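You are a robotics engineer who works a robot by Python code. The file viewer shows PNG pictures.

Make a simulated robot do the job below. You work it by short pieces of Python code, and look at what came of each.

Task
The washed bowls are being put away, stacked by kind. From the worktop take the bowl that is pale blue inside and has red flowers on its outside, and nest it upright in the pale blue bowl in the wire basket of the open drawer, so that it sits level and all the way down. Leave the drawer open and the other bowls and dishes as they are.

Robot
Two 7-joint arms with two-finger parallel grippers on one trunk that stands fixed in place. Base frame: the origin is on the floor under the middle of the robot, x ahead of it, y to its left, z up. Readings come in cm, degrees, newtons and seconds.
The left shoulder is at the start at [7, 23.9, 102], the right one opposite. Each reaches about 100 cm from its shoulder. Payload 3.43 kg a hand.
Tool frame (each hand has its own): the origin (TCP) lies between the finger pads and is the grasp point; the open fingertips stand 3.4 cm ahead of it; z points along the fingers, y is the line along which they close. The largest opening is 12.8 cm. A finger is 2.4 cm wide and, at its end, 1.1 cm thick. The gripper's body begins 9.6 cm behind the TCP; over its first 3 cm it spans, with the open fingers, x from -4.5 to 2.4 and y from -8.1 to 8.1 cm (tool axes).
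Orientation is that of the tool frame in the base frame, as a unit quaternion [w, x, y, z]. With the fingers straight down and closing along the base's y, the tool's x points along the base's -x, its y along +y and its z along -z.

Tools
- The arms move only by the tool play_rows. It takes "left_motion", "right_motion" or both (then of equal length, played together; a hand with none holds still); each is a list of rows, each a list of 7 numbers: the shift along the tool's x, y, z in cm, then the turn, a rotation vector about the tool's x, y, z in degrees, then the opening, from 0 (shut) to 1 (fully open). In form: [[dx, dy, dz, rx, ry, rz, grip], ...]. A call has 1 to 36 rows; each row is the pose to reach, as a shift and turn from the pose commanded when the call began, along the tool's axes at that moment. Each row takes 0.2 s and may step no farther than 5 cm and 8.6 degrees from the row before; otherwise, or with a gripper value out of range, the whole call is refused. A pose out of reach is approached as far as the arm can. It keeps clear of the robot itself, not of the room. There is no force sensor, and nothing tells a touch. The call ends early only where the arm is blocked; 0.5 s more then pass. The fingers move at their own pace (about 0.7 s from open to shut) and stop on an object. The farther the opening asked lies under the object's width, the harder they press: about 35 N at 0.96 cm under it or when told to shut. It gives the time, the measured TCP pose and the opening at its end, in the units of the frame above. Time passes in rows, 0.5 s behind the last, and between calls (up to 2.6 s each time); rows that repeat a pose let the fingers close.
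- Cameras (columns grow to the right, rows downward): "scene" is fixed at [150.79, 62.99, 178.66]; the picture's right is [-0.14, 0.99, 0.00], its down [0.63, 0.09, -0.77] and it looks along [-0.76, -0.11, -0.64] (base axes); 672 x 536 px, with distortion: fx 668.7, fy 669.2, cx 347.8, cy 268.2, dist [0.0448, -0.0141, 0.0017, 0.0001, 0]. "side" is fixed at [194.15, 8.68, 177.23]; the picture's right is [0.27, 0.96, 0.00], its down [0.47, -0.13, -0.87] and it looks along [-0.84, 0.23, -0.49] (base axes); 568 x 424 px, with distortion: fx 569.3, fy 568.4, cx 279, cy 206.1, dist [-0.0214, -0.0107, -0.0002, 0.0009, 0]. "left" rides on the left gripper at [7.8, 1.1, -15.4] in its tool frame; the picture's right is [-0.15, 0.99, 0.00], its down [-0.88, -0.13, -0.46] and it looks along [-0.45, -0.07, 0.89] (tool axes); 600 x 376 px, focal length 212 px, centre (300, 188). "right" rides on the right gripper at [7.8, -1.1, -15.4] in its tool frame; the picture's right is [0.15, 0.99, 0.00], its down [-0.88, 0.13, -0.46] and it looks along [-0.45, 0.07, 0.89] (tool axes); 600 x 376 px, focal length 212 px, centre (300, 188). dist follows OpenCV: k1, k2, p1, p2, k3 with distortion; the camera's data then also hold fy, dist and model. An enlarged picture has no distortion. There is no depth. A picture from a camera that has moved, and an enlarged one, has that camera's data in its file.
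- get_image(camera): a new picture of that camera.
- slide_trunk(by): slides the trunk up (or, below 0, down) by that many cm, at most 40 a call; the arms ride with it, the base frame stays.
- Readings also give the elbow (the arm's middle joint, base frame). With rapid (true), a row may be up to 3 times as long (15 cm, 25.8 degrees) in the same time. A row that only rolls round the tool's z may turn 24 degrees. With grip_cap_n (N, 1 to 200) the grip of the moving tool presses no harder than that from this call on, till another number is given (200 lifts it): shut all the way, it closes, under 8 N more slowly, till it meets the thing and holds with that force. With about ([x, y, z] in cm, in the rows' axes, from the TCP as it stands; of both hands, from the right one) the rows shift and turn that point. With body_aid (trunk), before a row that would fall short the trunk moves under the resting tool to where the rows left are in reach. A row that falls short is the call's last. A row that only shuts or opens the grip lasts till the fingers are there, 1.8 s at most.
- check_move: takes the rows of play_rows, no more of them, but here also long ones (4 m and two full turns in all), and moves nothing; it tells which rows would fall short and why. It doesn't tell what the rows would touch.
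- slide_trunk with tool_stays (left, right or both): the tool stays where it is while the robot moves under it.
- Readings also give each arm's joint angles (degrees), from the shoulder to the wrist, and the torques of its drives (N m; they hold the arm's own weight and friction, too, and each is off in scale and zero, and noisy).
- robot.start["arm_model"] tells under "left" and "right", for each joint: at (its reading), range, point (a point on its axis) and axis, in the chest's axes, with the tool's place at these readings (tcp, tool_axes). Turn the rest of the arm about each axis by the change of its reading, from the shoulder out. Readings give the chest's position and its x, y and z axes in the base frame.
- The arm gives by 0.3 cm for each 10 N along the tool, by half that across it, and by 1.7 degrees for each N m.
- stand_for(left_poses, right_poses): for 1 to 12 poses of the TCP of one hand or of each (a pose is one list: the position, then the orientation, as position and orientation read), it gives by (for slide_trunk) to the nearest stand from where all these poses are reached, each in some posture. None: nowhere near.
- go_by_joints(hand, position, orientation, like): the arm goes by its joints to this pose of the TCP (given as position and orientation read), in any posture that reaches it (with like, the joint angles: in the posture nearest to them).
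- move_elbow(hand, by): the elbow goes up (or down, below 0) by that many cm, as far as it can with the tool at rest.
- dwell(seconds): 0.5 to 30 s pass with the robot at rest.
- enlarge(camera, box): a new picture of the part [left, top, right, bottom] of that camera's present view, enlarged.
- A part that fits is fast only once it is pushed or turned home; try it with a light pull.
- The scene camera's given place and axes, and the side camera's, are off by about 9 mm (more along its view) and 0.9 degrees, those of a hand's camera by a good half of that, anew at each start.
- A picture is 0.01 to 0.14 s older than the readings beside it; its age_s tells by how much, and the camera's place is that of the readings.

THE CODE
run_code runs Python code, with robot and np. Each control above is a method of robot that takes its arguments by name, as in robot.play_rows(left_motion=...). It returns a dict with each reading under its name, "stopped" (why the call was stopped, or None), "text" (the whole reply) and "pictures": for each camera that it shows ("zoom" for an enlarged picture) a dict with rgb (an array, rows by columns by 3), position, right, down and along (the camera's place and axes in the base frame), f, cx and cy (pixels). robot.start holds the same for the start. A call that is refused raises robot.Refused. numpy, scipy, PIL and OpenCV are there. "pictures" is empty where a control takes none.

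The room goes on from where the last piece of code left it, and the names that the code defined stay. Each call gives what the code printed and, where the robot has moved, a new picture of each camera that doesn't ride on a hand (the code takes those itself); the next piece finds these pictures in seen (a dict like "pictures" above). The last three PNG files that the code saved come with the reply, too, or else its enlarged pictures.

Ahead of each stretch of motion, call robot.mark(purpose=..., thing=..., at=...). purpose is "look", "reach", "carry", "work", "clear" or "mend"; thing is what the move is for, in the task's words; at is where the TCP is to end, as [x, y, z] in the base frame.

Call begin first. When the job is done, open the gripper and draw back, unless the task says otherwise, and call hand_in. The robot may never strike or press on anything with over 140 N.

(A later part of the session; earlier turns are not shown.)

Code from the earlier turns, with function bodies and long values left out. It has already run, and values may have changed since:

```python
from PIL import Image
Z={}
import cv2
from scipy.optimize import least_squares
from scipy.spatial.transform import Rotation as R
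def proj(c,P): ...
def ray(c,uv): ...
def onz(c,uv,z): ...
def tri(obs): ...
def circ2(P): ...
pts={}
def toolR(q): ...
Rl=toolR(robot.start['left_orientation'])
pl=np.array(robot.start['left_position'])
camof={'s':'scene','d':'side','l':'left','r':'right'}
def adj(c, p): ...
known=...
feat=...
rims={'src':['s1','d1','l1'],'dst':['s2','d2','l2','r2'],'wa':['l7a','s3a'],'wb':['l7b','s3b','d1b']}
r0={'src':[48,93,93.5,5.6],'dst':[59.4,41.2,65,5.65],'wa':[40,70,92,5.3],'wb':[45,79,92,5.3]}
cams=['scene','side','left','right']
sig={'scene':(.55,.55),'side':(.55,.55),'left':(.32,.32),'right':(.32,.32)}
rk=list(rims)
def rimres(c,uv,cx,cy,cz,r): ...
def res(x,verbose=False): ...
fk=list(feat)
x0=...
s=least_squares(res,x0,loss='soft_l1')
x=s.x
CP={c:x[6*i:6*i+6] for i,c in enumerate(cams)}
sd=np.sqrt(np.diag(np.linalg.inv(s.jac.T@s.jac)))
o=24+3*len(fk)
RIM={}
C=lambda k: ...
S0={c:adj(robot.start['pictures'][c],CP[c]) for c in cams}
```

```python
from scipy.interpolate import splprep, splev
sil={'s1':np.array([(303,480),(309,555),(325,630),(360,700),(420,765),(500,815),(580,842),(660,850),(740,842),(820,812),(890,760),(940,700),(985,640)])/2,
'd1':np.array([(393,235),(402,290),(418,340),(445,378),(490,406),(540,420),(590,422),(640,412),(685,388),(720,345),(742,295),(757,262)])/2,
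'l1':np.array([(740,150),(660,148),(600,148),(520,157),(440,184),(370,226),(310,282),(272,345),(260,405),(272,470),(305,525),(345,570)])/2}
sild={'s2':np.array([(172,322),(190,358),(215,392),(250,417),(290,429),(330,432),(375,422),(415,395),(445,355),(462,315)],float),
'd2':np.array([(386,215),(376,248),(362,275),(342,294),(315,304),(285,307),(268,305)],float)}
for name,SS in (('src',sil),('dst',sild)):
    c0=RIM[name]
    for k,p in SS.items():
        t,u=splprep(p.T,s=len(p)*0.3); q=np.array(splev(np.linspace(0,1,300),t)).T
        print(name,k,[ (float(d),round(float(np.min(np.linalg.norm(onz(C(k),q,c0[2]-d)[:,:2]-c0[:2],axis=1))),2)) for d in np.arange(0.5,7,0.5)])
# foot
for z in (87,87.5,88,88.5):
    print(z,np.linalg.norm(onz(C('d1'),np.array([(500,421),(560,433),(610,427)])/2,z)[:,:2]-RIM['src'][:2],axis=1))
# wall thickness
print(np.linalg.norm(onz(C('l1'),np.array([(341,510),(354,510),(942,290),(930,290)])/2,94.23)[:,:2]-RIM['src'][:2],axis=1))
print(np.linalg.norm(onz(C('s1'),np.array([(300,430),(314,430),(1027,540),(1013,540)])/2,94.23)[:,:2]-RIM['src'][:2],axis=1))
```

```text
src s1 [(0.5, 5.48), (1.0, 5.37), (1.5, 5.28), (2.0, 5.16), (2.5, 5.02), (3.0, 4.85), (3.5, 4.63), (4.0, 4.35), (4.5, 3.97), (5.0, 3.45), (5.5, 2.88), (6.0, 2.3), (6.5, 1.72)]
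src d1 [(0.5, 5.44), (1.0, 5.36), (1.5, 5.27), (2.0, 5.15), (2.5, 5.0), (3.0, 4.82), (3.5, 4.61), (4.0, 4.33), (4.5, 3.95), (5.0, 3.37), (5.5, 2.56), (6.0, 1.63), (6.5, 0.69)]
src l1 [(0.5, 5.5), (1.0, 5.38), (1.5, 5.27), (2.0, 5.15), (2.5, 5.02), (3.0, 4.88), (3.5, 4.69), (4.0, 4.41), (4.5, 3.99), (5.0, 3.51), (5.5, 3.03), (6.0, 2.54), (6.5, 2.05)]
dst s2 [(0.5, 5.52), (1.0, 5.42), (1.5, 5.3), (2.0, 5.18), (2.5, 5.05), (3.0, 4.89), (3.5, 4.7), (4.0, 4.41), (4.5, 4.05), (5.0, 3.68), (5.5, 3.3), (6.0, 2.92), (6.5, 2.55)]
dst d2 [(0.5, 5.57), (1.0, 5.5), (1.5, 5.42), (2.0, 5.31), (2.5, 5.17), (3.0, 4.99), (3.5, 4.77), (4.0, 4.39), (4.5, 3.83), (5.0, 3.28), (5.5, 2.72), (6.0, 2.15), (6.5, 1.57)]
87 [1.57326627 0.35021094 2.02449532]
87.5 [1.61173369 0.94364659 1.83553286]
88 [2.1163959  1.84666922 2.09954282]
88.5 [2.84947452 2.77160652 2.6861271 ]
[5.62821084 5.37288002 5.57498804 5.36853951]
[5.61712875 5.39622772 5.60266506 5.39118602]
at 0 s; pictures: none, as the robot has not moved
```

```python
from scipy.spatial.transform import Slerp
def ori(phi,th):
    p,t=np.radians([phi,th])
    z=np.array([-np.sin(t)*np.cos(p),-np.sin(t)*np.sin(p),-np.cos(t)]); x=np.array([np.cos(t)*np.cos(p),np.cos(t)*np.sin(p),-np.sin(t)])
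    return R.from_matrix(np.c_[x,np.cross(z,x),z])
def quat(Rr): q=Rr.as_quat(); return [float(q[3]),float(q[0]),float(q[1]),float(q[2])]
def rows_from(cmd,poses):
    p0,R0=cmd
    return [[*map(float,R0.inv().apply(p-p0)),*map(float,np.degrees((R0.inv()*Rr).as_rotvec())),float(g)] for p,Rr,g in poses]
cmd=(pl.copy(),Rl)
DEP=0.9
def tcp_for(K,Rr): return np.asarray(K,float)-Rr.apply([0,0,3.4-DEP])
Ks=RIM['src'][:3]; Kd=RIM['dst'][:3]
for phi,th in ((228,15),(228,18),(228,20)):
    Rg=ori(phi,th); g=tcp_for(Ks,Rg); pre=g-Rg.apply([0,0,6]); Rp=ori(122,th); p=tcp_for(Kd+[0,0,1.3],Rp)
    poses=[(pre,Rg,1),(g,Rg,1),(g+[0,0,3],Rg,1),(g+[-0.5,-2,8],Rg,1),(np.array([55,65,106.]),ori(170,th),1),(p+[0,0,35],Rp,1),(p,Rp,1)]
    r=robot.check_move(left_motion=rows_from(cmd,poses))
    print(phi,th,r['text'])
    print(robot.stand_for(left_poses=[[*map(float,a),*quat(b)] for a,b,_ in poses])['text'])
```

```text
228 15 every row is in reach
by: None
228 18 every row is in reach
by: 20.0
228 20 every row is in reach
by: 20.0
at 0 s; pictures: scene, side
```

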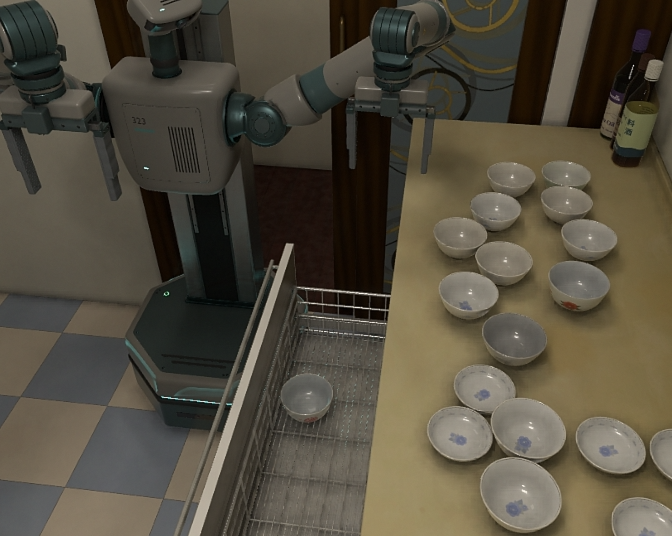

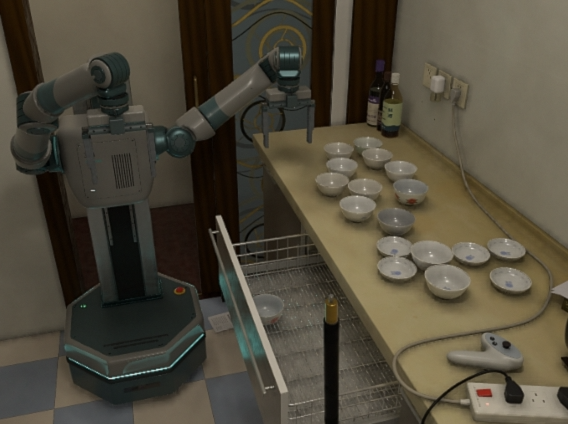

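```python
def smooth(n): 
    u=np.arange(1,n+1)/n
    return 0.5-0.5*np.cos(np.pi*u)
def bez(P,s):
    P=[np.asarray(p,float) for p in P]
    while len(P)>1: P=[(1-s)*a+s*b for a,b in zip(P[:-1],P[1:])]
    return P[0]
def steps(poses):
    pp=[(cmd[0],cmd[1],0)]+list(poses)
    return max(np.linalg.norm(b[0]-a[0]) for a,b in zip(pp[:-1],pp[1:])), max(np.degrees((a[1].inv()*b[1]).magnitude()) for a,b in zip(pp[:-1],pp[1:]))
def play(poses,**kw):
    global cmd,last
    r=robot.play_rows(left_motion=rows_from(cmd,poses),**kw)
    cmd=(poses[-1][0].copy(),poses[-1][1]); last=r
    print(r['text']); print('stopped',r['stopped'])
    print('err pos',(np.array(r['left_position'])-cmd[0]).round(2),'err rot',np.degrees((toolR(r['left_orientation'])*cmd[1].inv()).as_rotvec()).round(2))
    return r
PHI,TH=230,18
Rg=ori(PHI,TH); g=tcp_for(Ks,Rg); pre=g-Rg.apply([0,0,5.5])
sl=Slerp([0,1],R.concatenate([cmd[1],Rg]))
poses=[(bez([cmd[0],pre-Rg.apply([0,0,9])+[-1,-5,0],pre],s),sl(s),1) for s in smooth(17)]
print(steps(poses),pre,g)
print(robot.check_move(left_motion=rows_from(cmd,poses))['text'])
robot.mark(purpose="reach",thing="the bowl that is pale blue inside with red flowers",at=[float(v) for v in g])
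r=play(poses)
L1=robot.get_image(camera="left")['pictures']['left']
Image.fromarray(L1['rgb']).resize((1200,752),Image.LANCZOS).save('L1.png')
```

```text
(np.float64(3.976136658628842), np.float64(4.8900693117319225)) [ 46.29448277  91.48423203 101.84190907] [47.38696039 92.78619616 96.61109823]
every row is in reach
t: 4.7
left_position: [46.39, 91.36, 102.09]
left_orientation: [0.143, -0.414, 0.896, 0.067]
left_opening: 12.8
left_joint angles: [-22.0, 117.4, 4.9, 41.6, 117.7, -78.7, 9.9]
left_joint torques: [9.0, 25.06, 4.3, -3.42, -0.31, 0.32, 0.03]
left_elbow: [17.44, 61.99, 119.05]
right_position: [63.0, 5.57, 119.46]
right_orientation: [-0.001, 0.001, 1.0, 0.0]
right_opening: 12.79
right_joint angles: [127.6, -8.0, -93.6, 34.1, -60.3, 115.1, -132.3]
right_joint torques: [27.27, 6.38, 3.24, -4.52, -0.15, 0.05, 0.02]
right_elbow: [40.13, -14.72, 127.42]
left joints allow a turn about the tool's z of: [180.0, -170.0]
trunk travel left (down, up): [-50.0, 44.0]
chest position: [0.27, 0.34, 101.85]
chest axes: [[1.0, 0.0, -0.0035], [0.0, 1.0, -0.003], [0.0035, 0.003, 1.0]]
stopped None
err pos [ 0.1  -0.12  0.25] err rot [ 0.2  -0.04 -0.39]
at 5 s; pictures: scene, side, L1.png
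```

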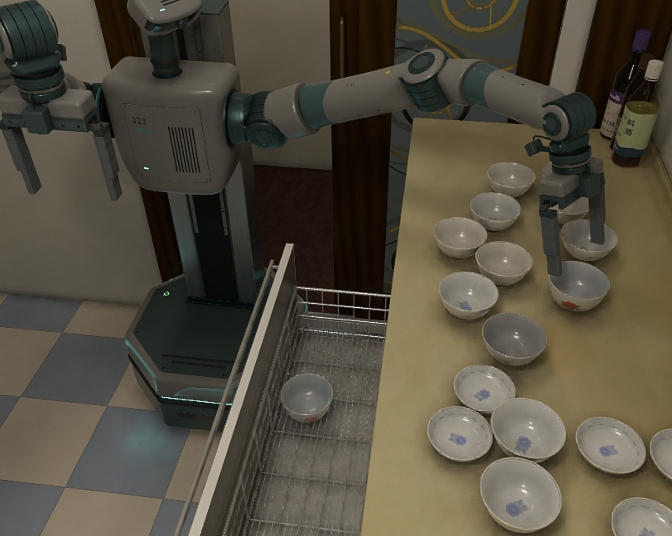

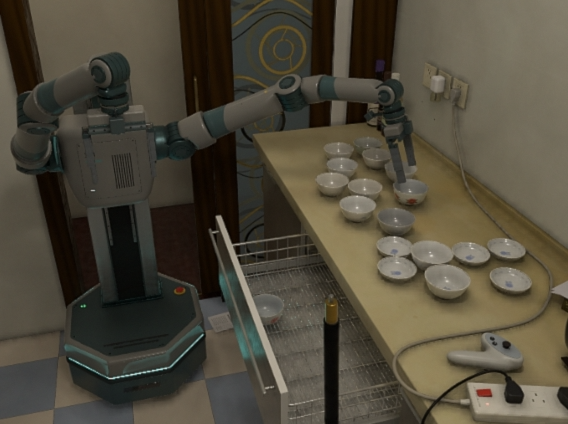

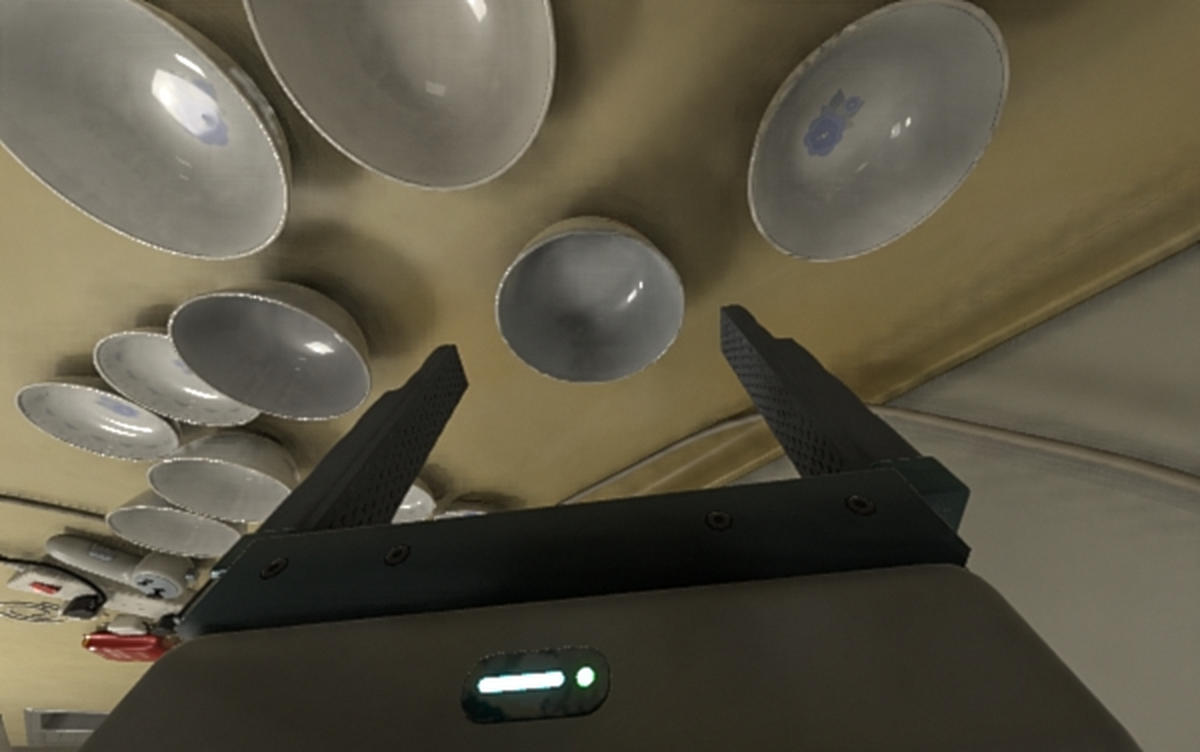

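```python
Z['la']=robot.enlarge(camera="left", box=[205,95,385,208])['pictures']['zoom']
Z['sa']=robot.enlarge(camera="scene", box=[515,205,645,320])['pictures']['zoom']
Z['da']=robot.enlarge(camera="side", box=[355,130,455,210])['pictures']['zoom']
st1=last
p1=np.array(st1['left_position']); R1=toolR(st1['left_orientation'])
def circle3(c,n=90):
    a=np.linspace(0,2*np.pi,n,endpoint=False); return np.c_[c[0]+c[3]*np.cos(a),c[1]+c[3]*np.sin(a),np.full(n,c[2])]
tips=np.array([[1.2,-6.4,3.4],[-1.2,-6.4,3.4],[1.2,6.4,3.4],[-1.2,6.4,3.4]])
def overlay(cam,Ps,name,gain=1.6,sc=2):
    im=np.clip(cam['rgb']*gain,0,255).astype(np.uint8); im=cv2.resize(im,None,fx=sc,fy=sc,interpolation=cv2.INTER_CUBIC)
    for P,col in Ps:
        for p in proj(cam,P):
            if np.all(np.abs(p)<5000): cv2.circle(im,(int(round((p[0]+.5)*sc-.5)),int(round((p[1]+.5)*sc-.5))),2,col,-1)
    Image.fromarray(im).save(name+'.png')
for k in ('la','sa','da'):
    overlay(C(k),[(circle3(RIM['src'],40),(255,0,0)),(p1+R1.apply(tips),(0,255,0))],k)
```

```text
at 5 s; pictures: la.png, sa.png, da.png
```

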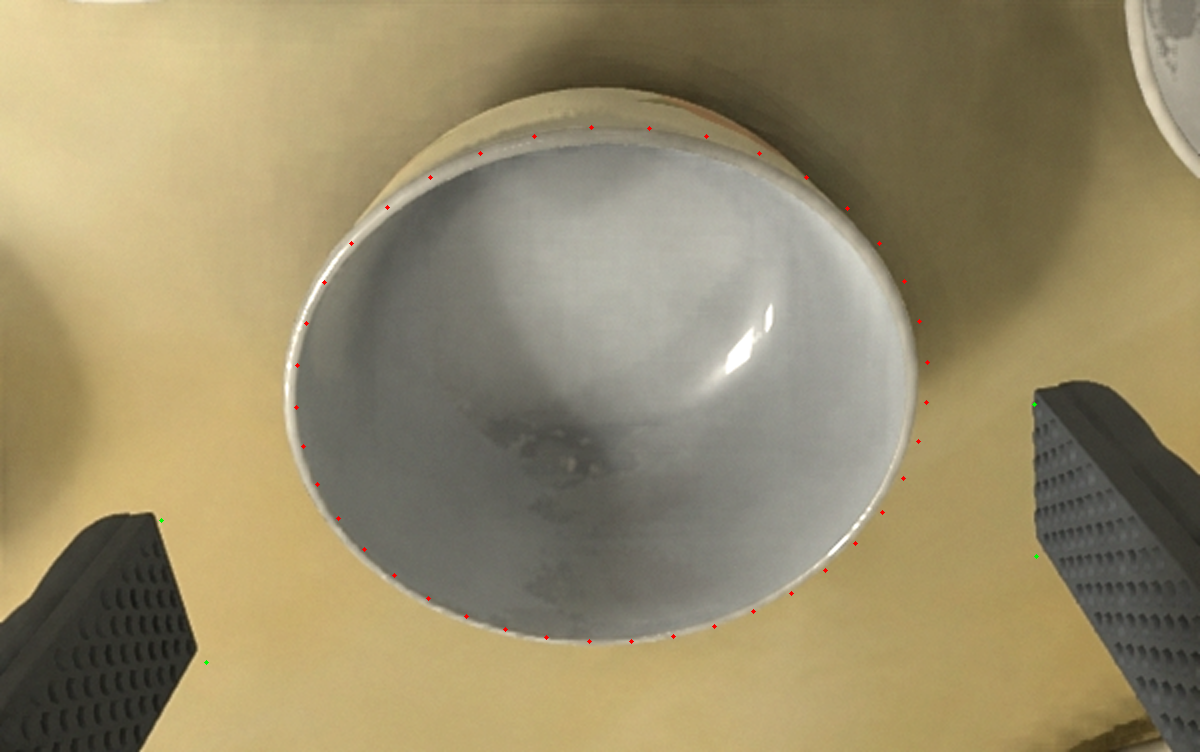

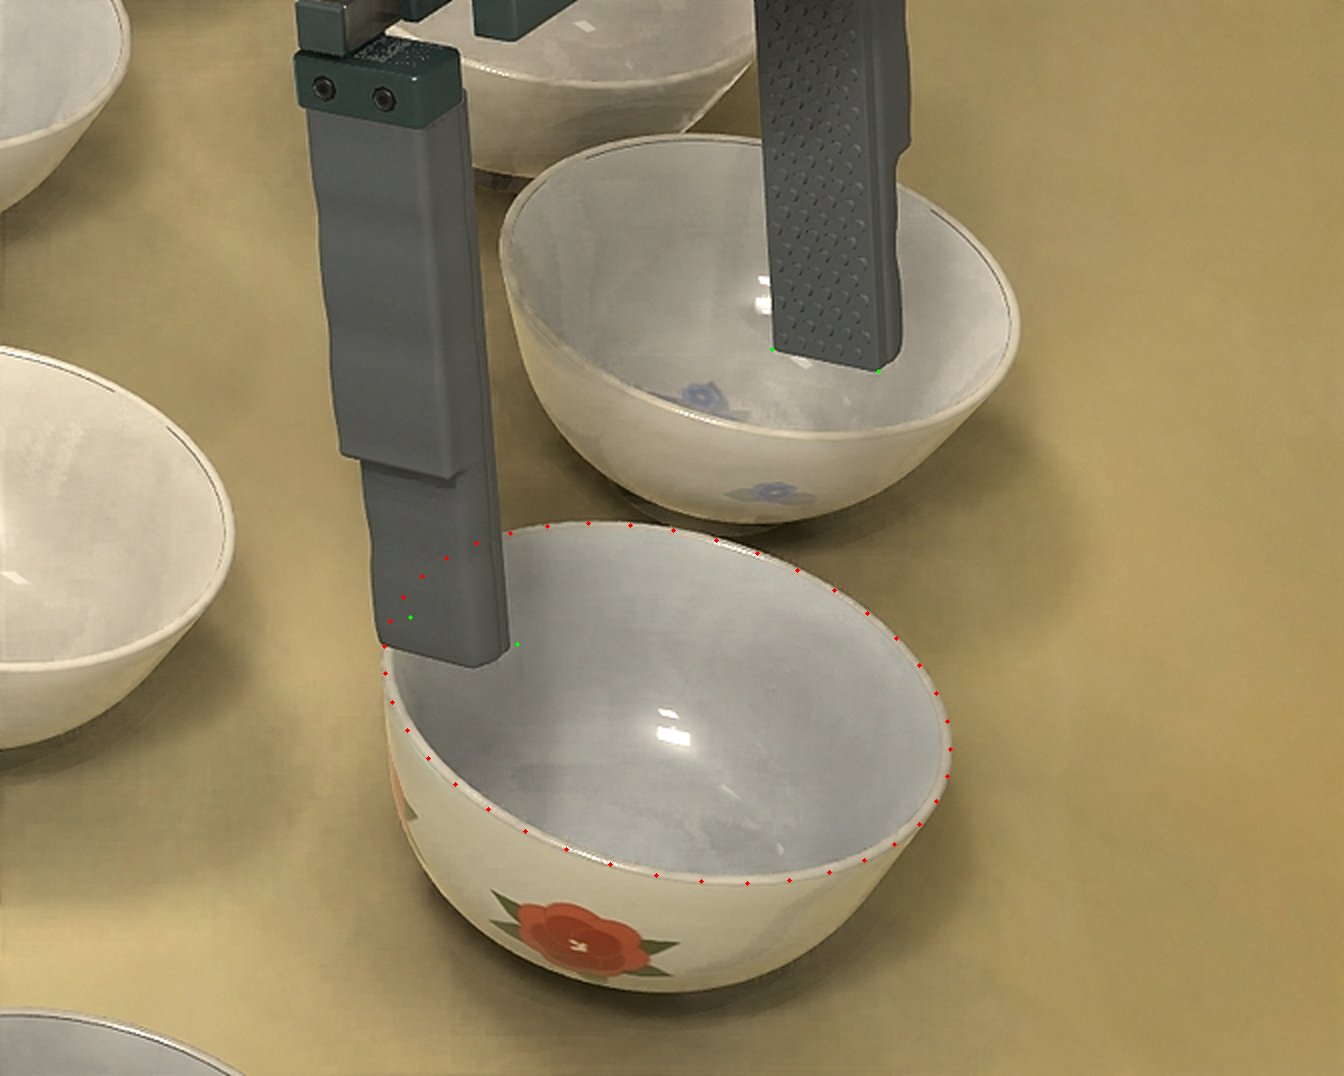

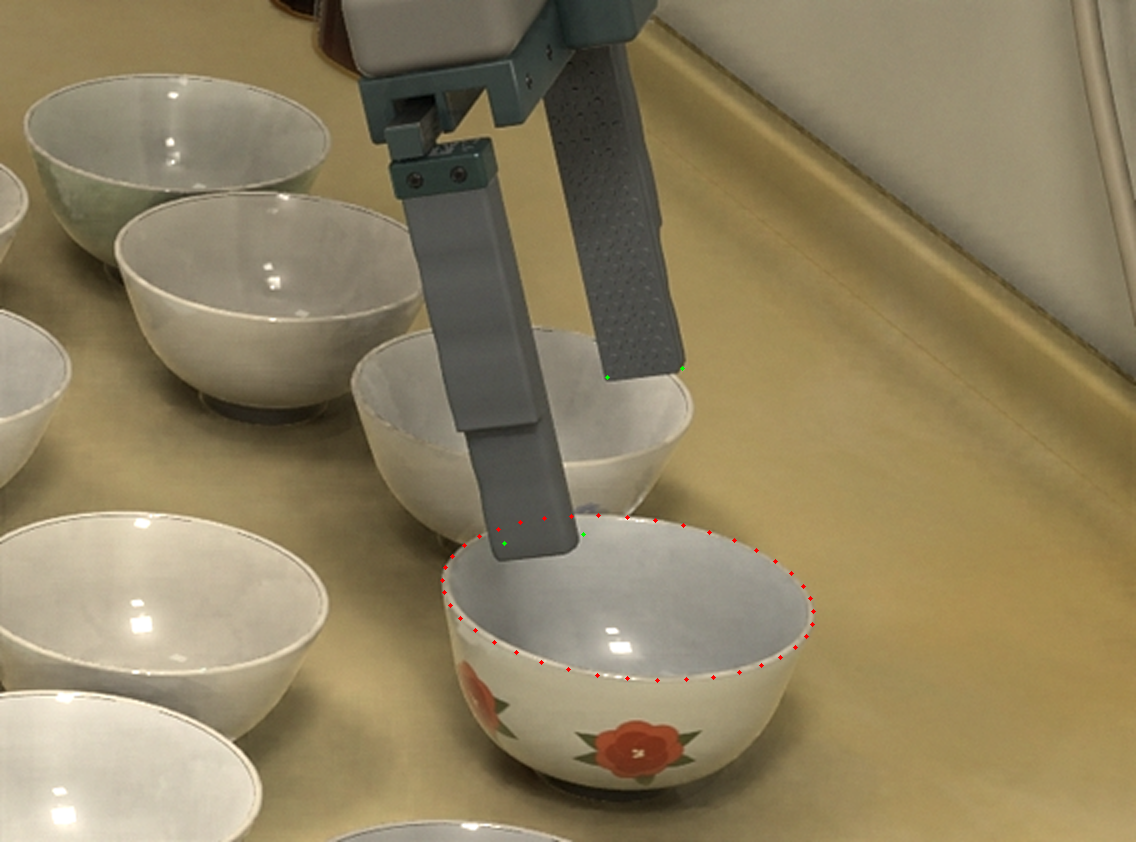

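```python
def camM(c):
    U,_,Vt=np.linalg.svd(np.c_[c['right'],c['down'],c['along']]); return R.from_matrix(U@Vt)
c0=robot.start['pictures']['left']
Rtc=Rl.inv()*camM(c0); ptc=Rl.inv().apply(c0['position']-pl); print(ptc,Rtc.as_matrix().T.round(4))
def tool_from_cam(c):
    Rt=camM(c)*Rtc.inv(); return c['position']-Rt.apply(ptc),Rt
p1,R1=tool_from_cam(Z['la']); print(p1,(p1-cmd[0]).round(2),np.degrees((R1*cmd[1].inv()).as_rotvec()).round(2))
print(proj(C('la'),p1+R1.apply(tips))*2)
pts['la']=np.array([(284,400),(296,325),(328,258),(385,200),(450,159),(520,136),(600,127),(680,135),(750,157),(815,194),(872,250),(907,310),(917,375),(907,445),(876,510),(820,573),(750,616),(670,639),(590,646),(510,635),(430,606),(360,555),(308,485)])/2
f=least_squares(lambda v: rimres(C('la'),pts['la'],*v,5.6),RIM['src'][:3]); print(f.x,f.fun.std())
print('in tool',R1.inv().apply(f.x-p1))
# same with the camera calibrated on the four fingertip corners of this picture
obs=np.array([(154,514),(197,650),(1035,390),(1037,538)])/2
def rr(p): return np.r_[((proj(adj(Z['la'],p),p1+R1.apply(tips))-obs)/1.5).ravel(),(p-CP['left'])/np.array([.2,.2,.2,.2,.2,.2])]
pp=least_squares(rr,CP['left']).x; print(pp.round(2),rr(pp).round(1))
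f2=least_squares(lambda v: rimres(adj(Z['la'],pp),pts['la'],*v,5.6),RIM['src'][:3]); print(f2.x,f2.fun.std(),R1.inv().apply(f2.x-p1))
```

```text
[  7.700907     1.169093   -15.44699819] [[-0.1476  0.989  -0.0019]
 [-0.8806 -0.1323 -0.4551]
 [-0.4504 -0.0655  0.8904]]
[ 46.30066459  91.24171835 102.05070198] [ 0.01 -0.24  0.21] [ 0.08 -0.13 -0.14]
[[ 156.23496298  512.84248872]
 [ 202.24896153  654.56473506]
 [1031.8890564   390.97806076]
 [1034.5854362   544.3998001 ]]
[47.99552355 93.24652326 94.31967763] 0.8054925714408463
in tool [-8.67812462e-02  2.89377467e-03  8.16412811e+00]
[ 0.41 -0.29 -0.44 -0.04  0.17 -0.1 ] [-0.3 -1.2  0.9  1.  -0.4 -0.9 -0.2  1.2 -0.   0.1  0.6 -0.2  0.1  0.1]
[48.06611358 93.32347427 94.26412171] 0.8297058437600177 [-1.68621237e-01 -1.41161609e-03  8.24941908e+00]
at 5 s; pictures: none, as the robot has not moved
```

```python
RIM['src'][:3]=[48.03,93.28,94.28]
DEP=1.0
d=R1.apply([-0.12,0,8.2-(3.4-DEP)])
poses=[(cmd[0]+d*s,cmd[1],1) for s in smooth(6)]
robot.mark(purpose="reach",thing="the bowl that is pale blue inside with red flowers",at=[float(v) for v in p1+d])
r=play(poses)
Z['lb']=robot.enlarge(camera="left", box=[195,100,395,226])['pictures']['zoom']
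Z['db']=robot.enlarge(camera="side", box=[370,150,450,215])['pictures']['zoom']
p2,R2=tool_from_cam(Z['lb']); print(p2,R2.inv().apply(RIM['src'][:3]-p2))
CP['left']=(CP['left']+pp)/2
for k in ('lb','db'):
    overlay(C(k),[(circle3(RIM['src'],40),(255,0,0)),(p2+R2.apply(tips),(0,255,0))],k)
```

```text
t: 6.3
left_position: [47.51, 92.97, 96.38]
left_orientation: [0.143, -0.414, 0.896, 0.067]
left_opening: 12.8
left_joint angles: [-29.9, 114.9, 8.1, 39.6, 119.1, -74.0, 8.6]
left_joint torques: [10.42, 23.36, 4.38, -3.75, -0.23, 0.39, 0.1]
left_elbow: [19.02, 62.69, 116.62]
right_position: [63.09, 5.77, 119.33]
right_orientation: [-0.001, 0.001, 1.0, 0.0]
right_opening: 12.79
right_joint angles: [127.6, -7.9, -93.5, 34.2, -60.3, 115.1, -132.3]
right_joint torques: [27.39, 7.19, 3.36, -4.27, -0.13, 0.08, 0.02]
right_elbow: [40.72, -14.99, 127.63]
left joints allow a turn about the tool's z of: [180.0, -170.0]
trunk travel left (down, up): [-50.0, 44.0]
chest position: [0.28, 0.36, 101.85]
chest axes: [[1.0, 0.0, -0.0035], [0.0, 1.0, -0.0031], [0.0035, 0.0031, 1.0]]
stopped None
err pos [-0.03  0.02  0.01] err rot [ 0.2  -0.04 -0.39]
[47.50256603 92.90090074 96.44784343] [ 0.07393619 -0.1539178   2.25661045]
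at 6 s; pictures: scene, side, lb.png, db.png
```

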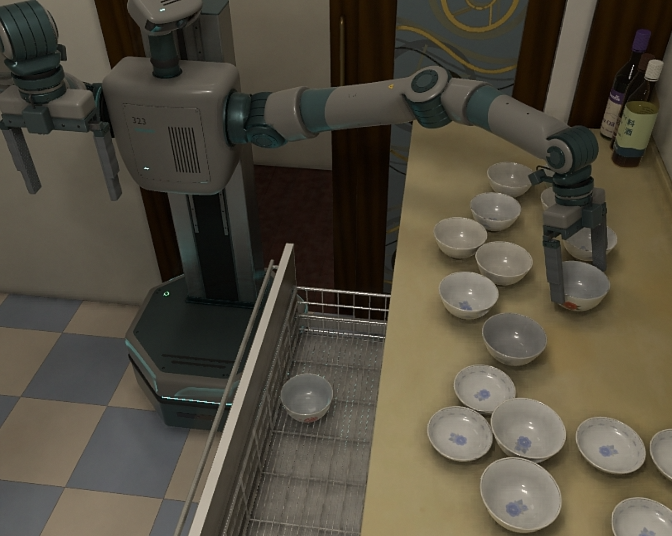

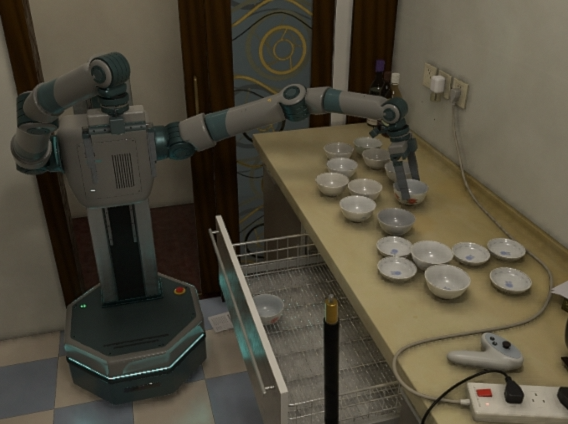

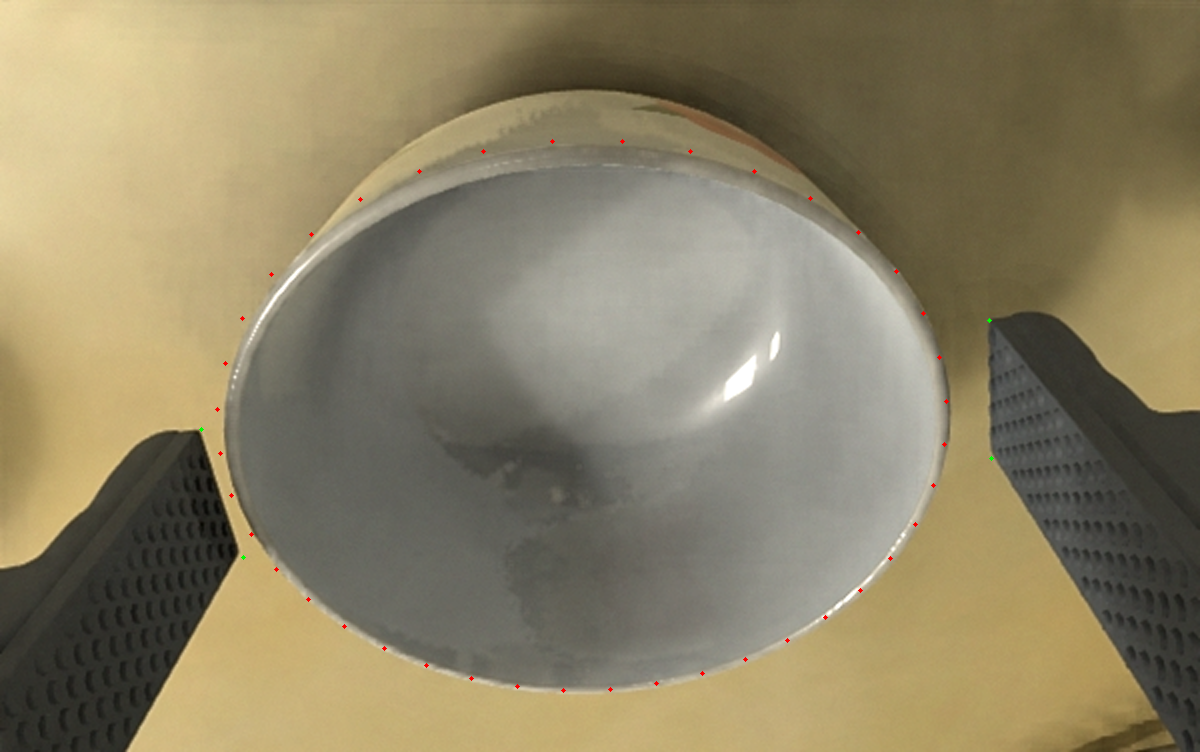

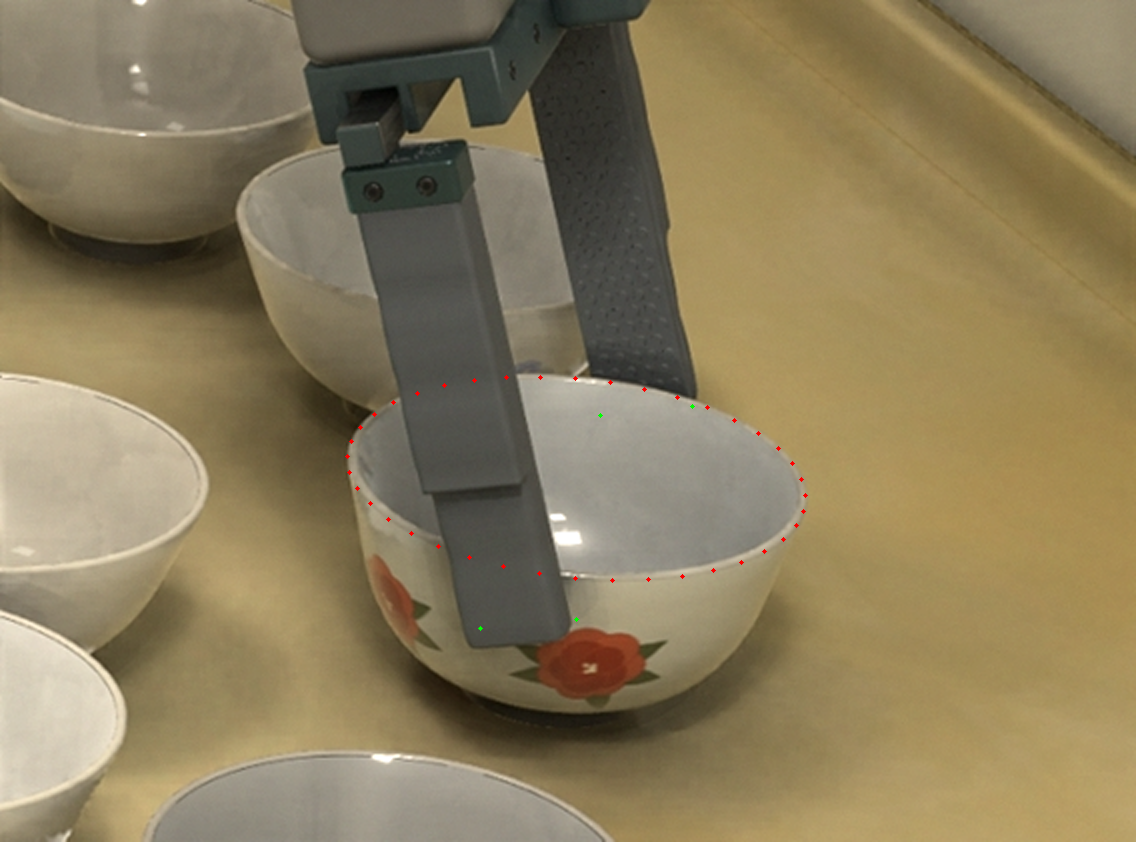

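```python
robot.mark(purpose="reach",thing="the bowl that is pale blue inside with red flowers",at=[float(v) for v in cmd[0]])
r=play([(cmd[0],cmd[1],0)],grip_cap_n=20)
Z['lc']=robot.enlarge(camera="left", box=[195,100,395,226])['pictures']['zoom']
Z['sc']=robot.enlarge(camera="scene", box=[505,130,635,234])['pictures']['zoom']
Z['dc']=robot.enlarge(camera="side", box=[345,95,445,170])['pictures']['zoom']
p2,R2=tool_from_cam(Z['lc'])
overlay(C('lc'),[(circle3(RIM['src'],40),(255,0,0))],'lc')
import itertools
box=np.array([[7.8+a,1.1+b,-15.4+c] for a,b,c in itertools.product((-2,2),(-2,2),(-2,2))])
for k in ('sc','dc'):
    overlay(C(k),[(p2+R2.apply(box),(0,255,0)),(p2+R2.apply([[7.8,1.1,-15.4]]),(255,0,0))],k,gain=2.2)
```

```text
t: 8.2
left_position: [47.53, 92.99, 96.39]
left_orientation: [0.14, -0.417, 0.896, 0.065]
left_opening: 11.09
left_joint angles: [-30.6, 115.0, 8.5, 38.9, 119.5, -74.4, 8.4]
left_joint torques: [10.06, 24.56, 5.1, -4.16, -0.18, 0.2, -0.05]
left_elbow: [19.44, 62.25, 116.29]
right_position: [63.1, 5.79, 119.32]
right_orientation: [-0.001, 0.001, 1.0, 0.0]
right_opening: 12.79
right_joint angles: [127.6, -7.9, -93.5, 34.1, -60.3, 115.1, -132.3]
right_joint torques: [27.77, 7.36, 3.53, -3.91, -0.14, 0.05, 0.06]
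right_elbow: [40.72, -14.99, 127.63]
left joints allow a turn about the tool's z of: [180.0, -170.0]
trunk travel left (down, up): [-50.0, 44.0]
chest position: [0.29, 0.36, 101.85]
chest axes: [[1.0, 0.0, -0.0036], [0.0, 1.0, -0.0032], [0.0036, 0.0032, 1.0]]
stopped None
err pos [-0.01  0.04  0.02] err rot [-0.2   0.15 -0.09]
at 8 s; pictures: scene, side, lc.png, sc.png, dc.png
```

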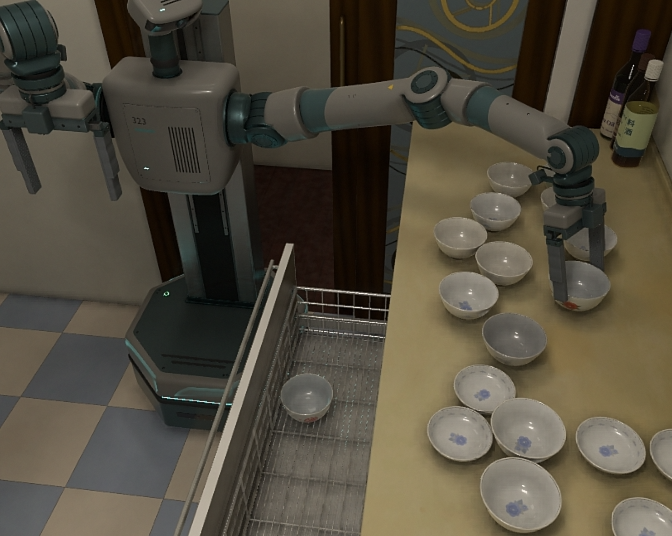

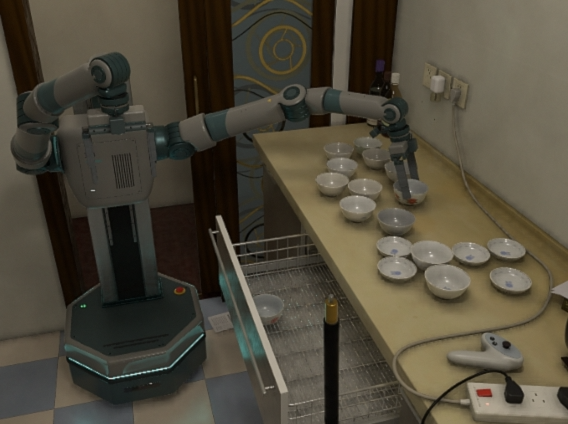

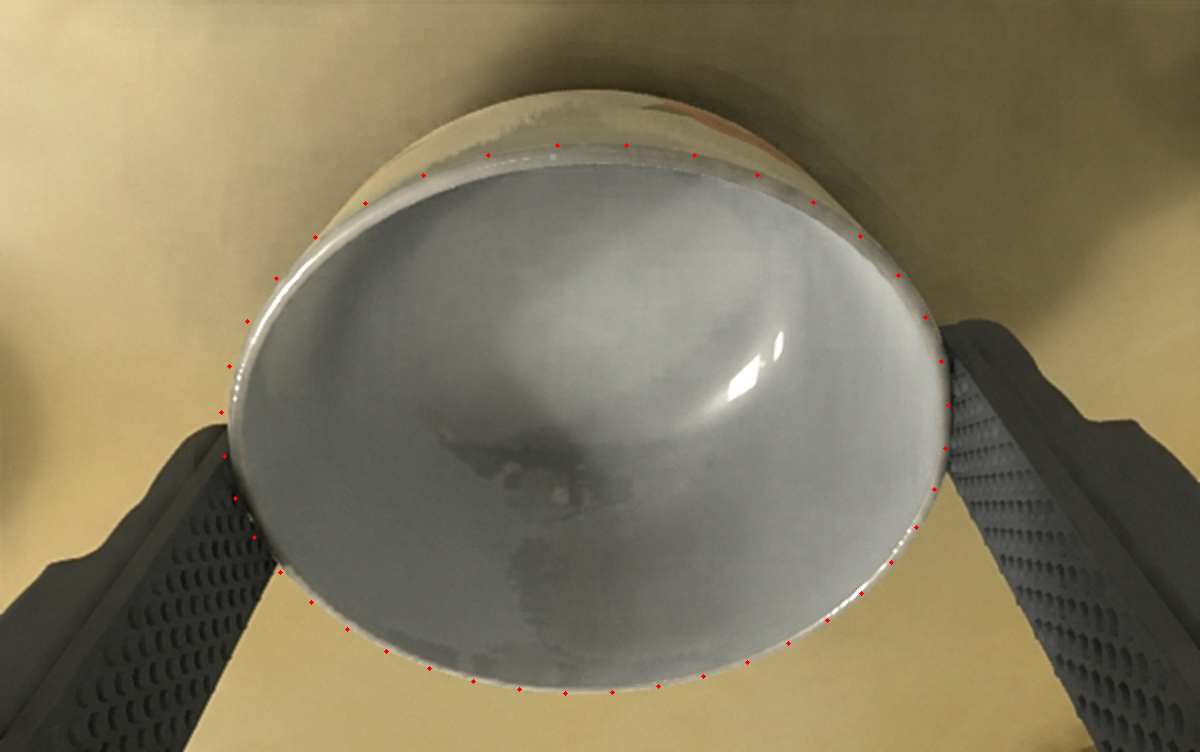

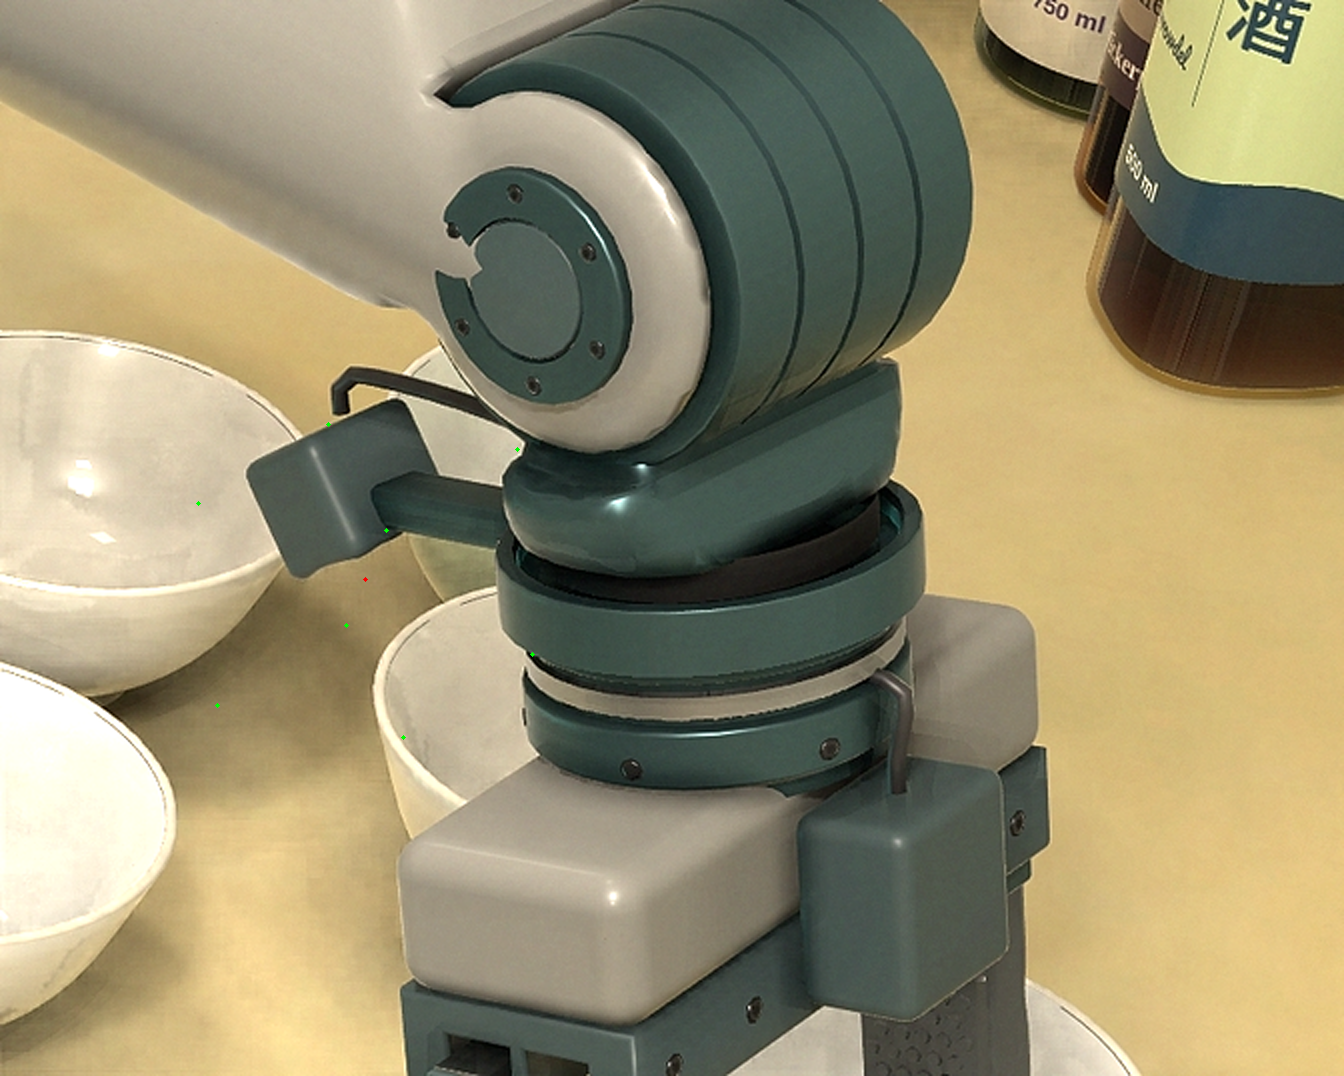

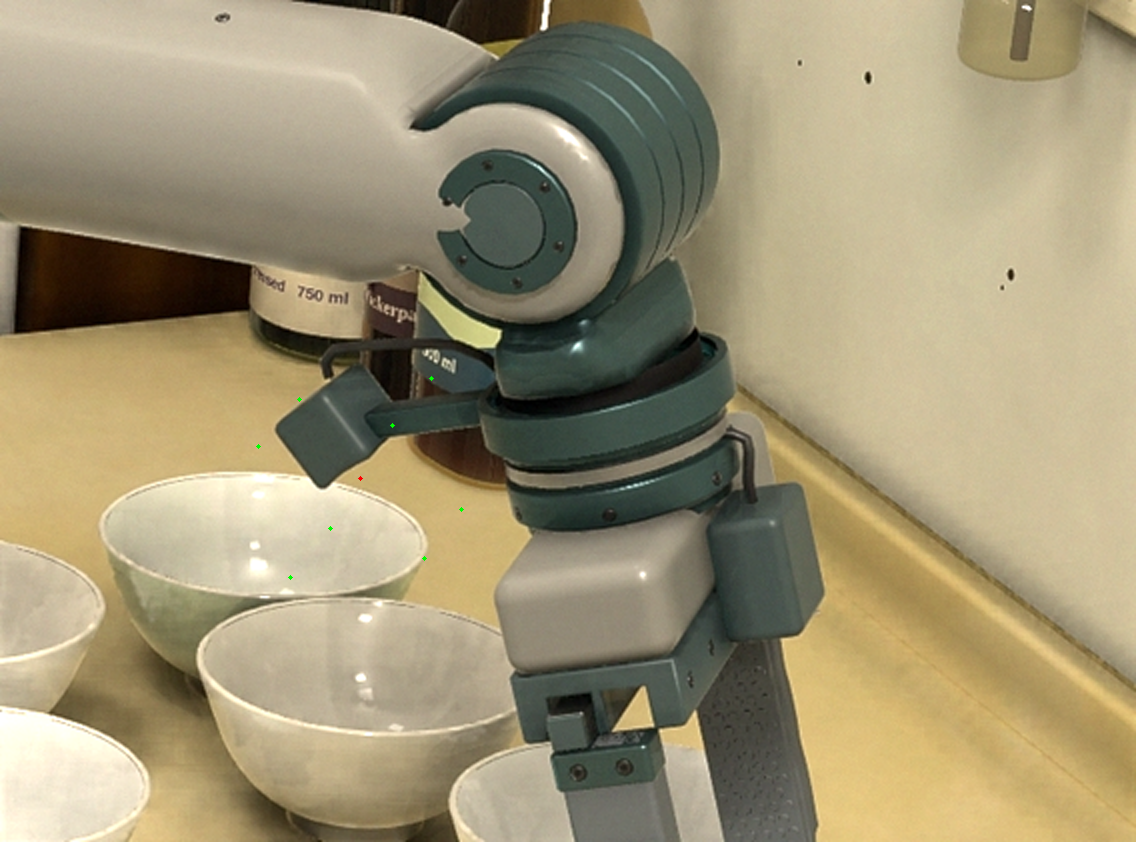

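```python
kt=np.array([0,0,2.3])
K0=cmd[0]+cmd[1].apply(kt); print(K0)
Rp=ori(127,TH); Kd=RIM['dst'][:3]
place=Kd+[0,0,1.3]-Rp.apply(kt)
poses=[(bez([cmd[0],cmd[0]+[0,0,2.5],cmd[0]+[0,-1.0,4.5]],s),cmd[1],0) for s in smooth(6)]
robot.mark(purpose="carry",thing="the bowl with red flowers, to the pale blue bowl in the drawer",at=[float(v) for v in place])
r=play(poses)
Z['ld']=robot.enlarge(camera="left", box=[195,100,395,226])['pictures']['zoom']
Z['dd']=robot.enlarge(camera="side", box=[365,145,455,212])['pictures']['zoom']
p3,R3=tool_from_cam(Z['ld'])
K=p3+R3.apply(kt)
for k in ('ld','dd'): overlay(C(k),[(circle3([*K,5.58],40),(255,0,0))],k)
```

```text
[47.99271545 93.49402064 94.18034124]
t: 9.9
left_position: [47.55, 91.85, 101.05]
left_orientation: [0.139, -0.417, 0.896, 0.064]
left_opening: 11.09
left_joint angles: [-28.7, 117.7, 9.2, 36.8, 119.4, -78.9, 8.0]
left_joint torques: [11.2, 25.33, 4.88, -3.59, -0.2, 0.44, 0.01]
left_elbow: [19.55, 61.47, 118.17]
right_position: [63.11, 5.79, 119.31]
right_orientation: [-0.001, 0.001, 1.0, 0.0]
right_opening: 12.79
right_joint angles: [127.6, -7.9, -93.5, 34.1, -60.3, 115.1, -132.3]
right_joint torques: [27.4, 6.8, 3.37, -3.94, -0.12, 0.04, 0.05]
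right_elbow: [40.72, -14.99, 127.63]
left joints allow a turn about the tool's z of: [180.0, -170.0]
trunk travel left (down, up): [-50.0, 44.0]
chest position: [0.3, 0.37, 101.85]
chest axes: [[1.0, 0.0, -0.0037], [0.0, 1.0, -0.0033], [0.0037, 0.0033, 1.0]]
stopped None
err pos [ 0.01 -0.1   0.18] err rot [-0.35  0.2  -0.1 ]
at 10 s; pictures: scene, side, ld.png, dd.png
```

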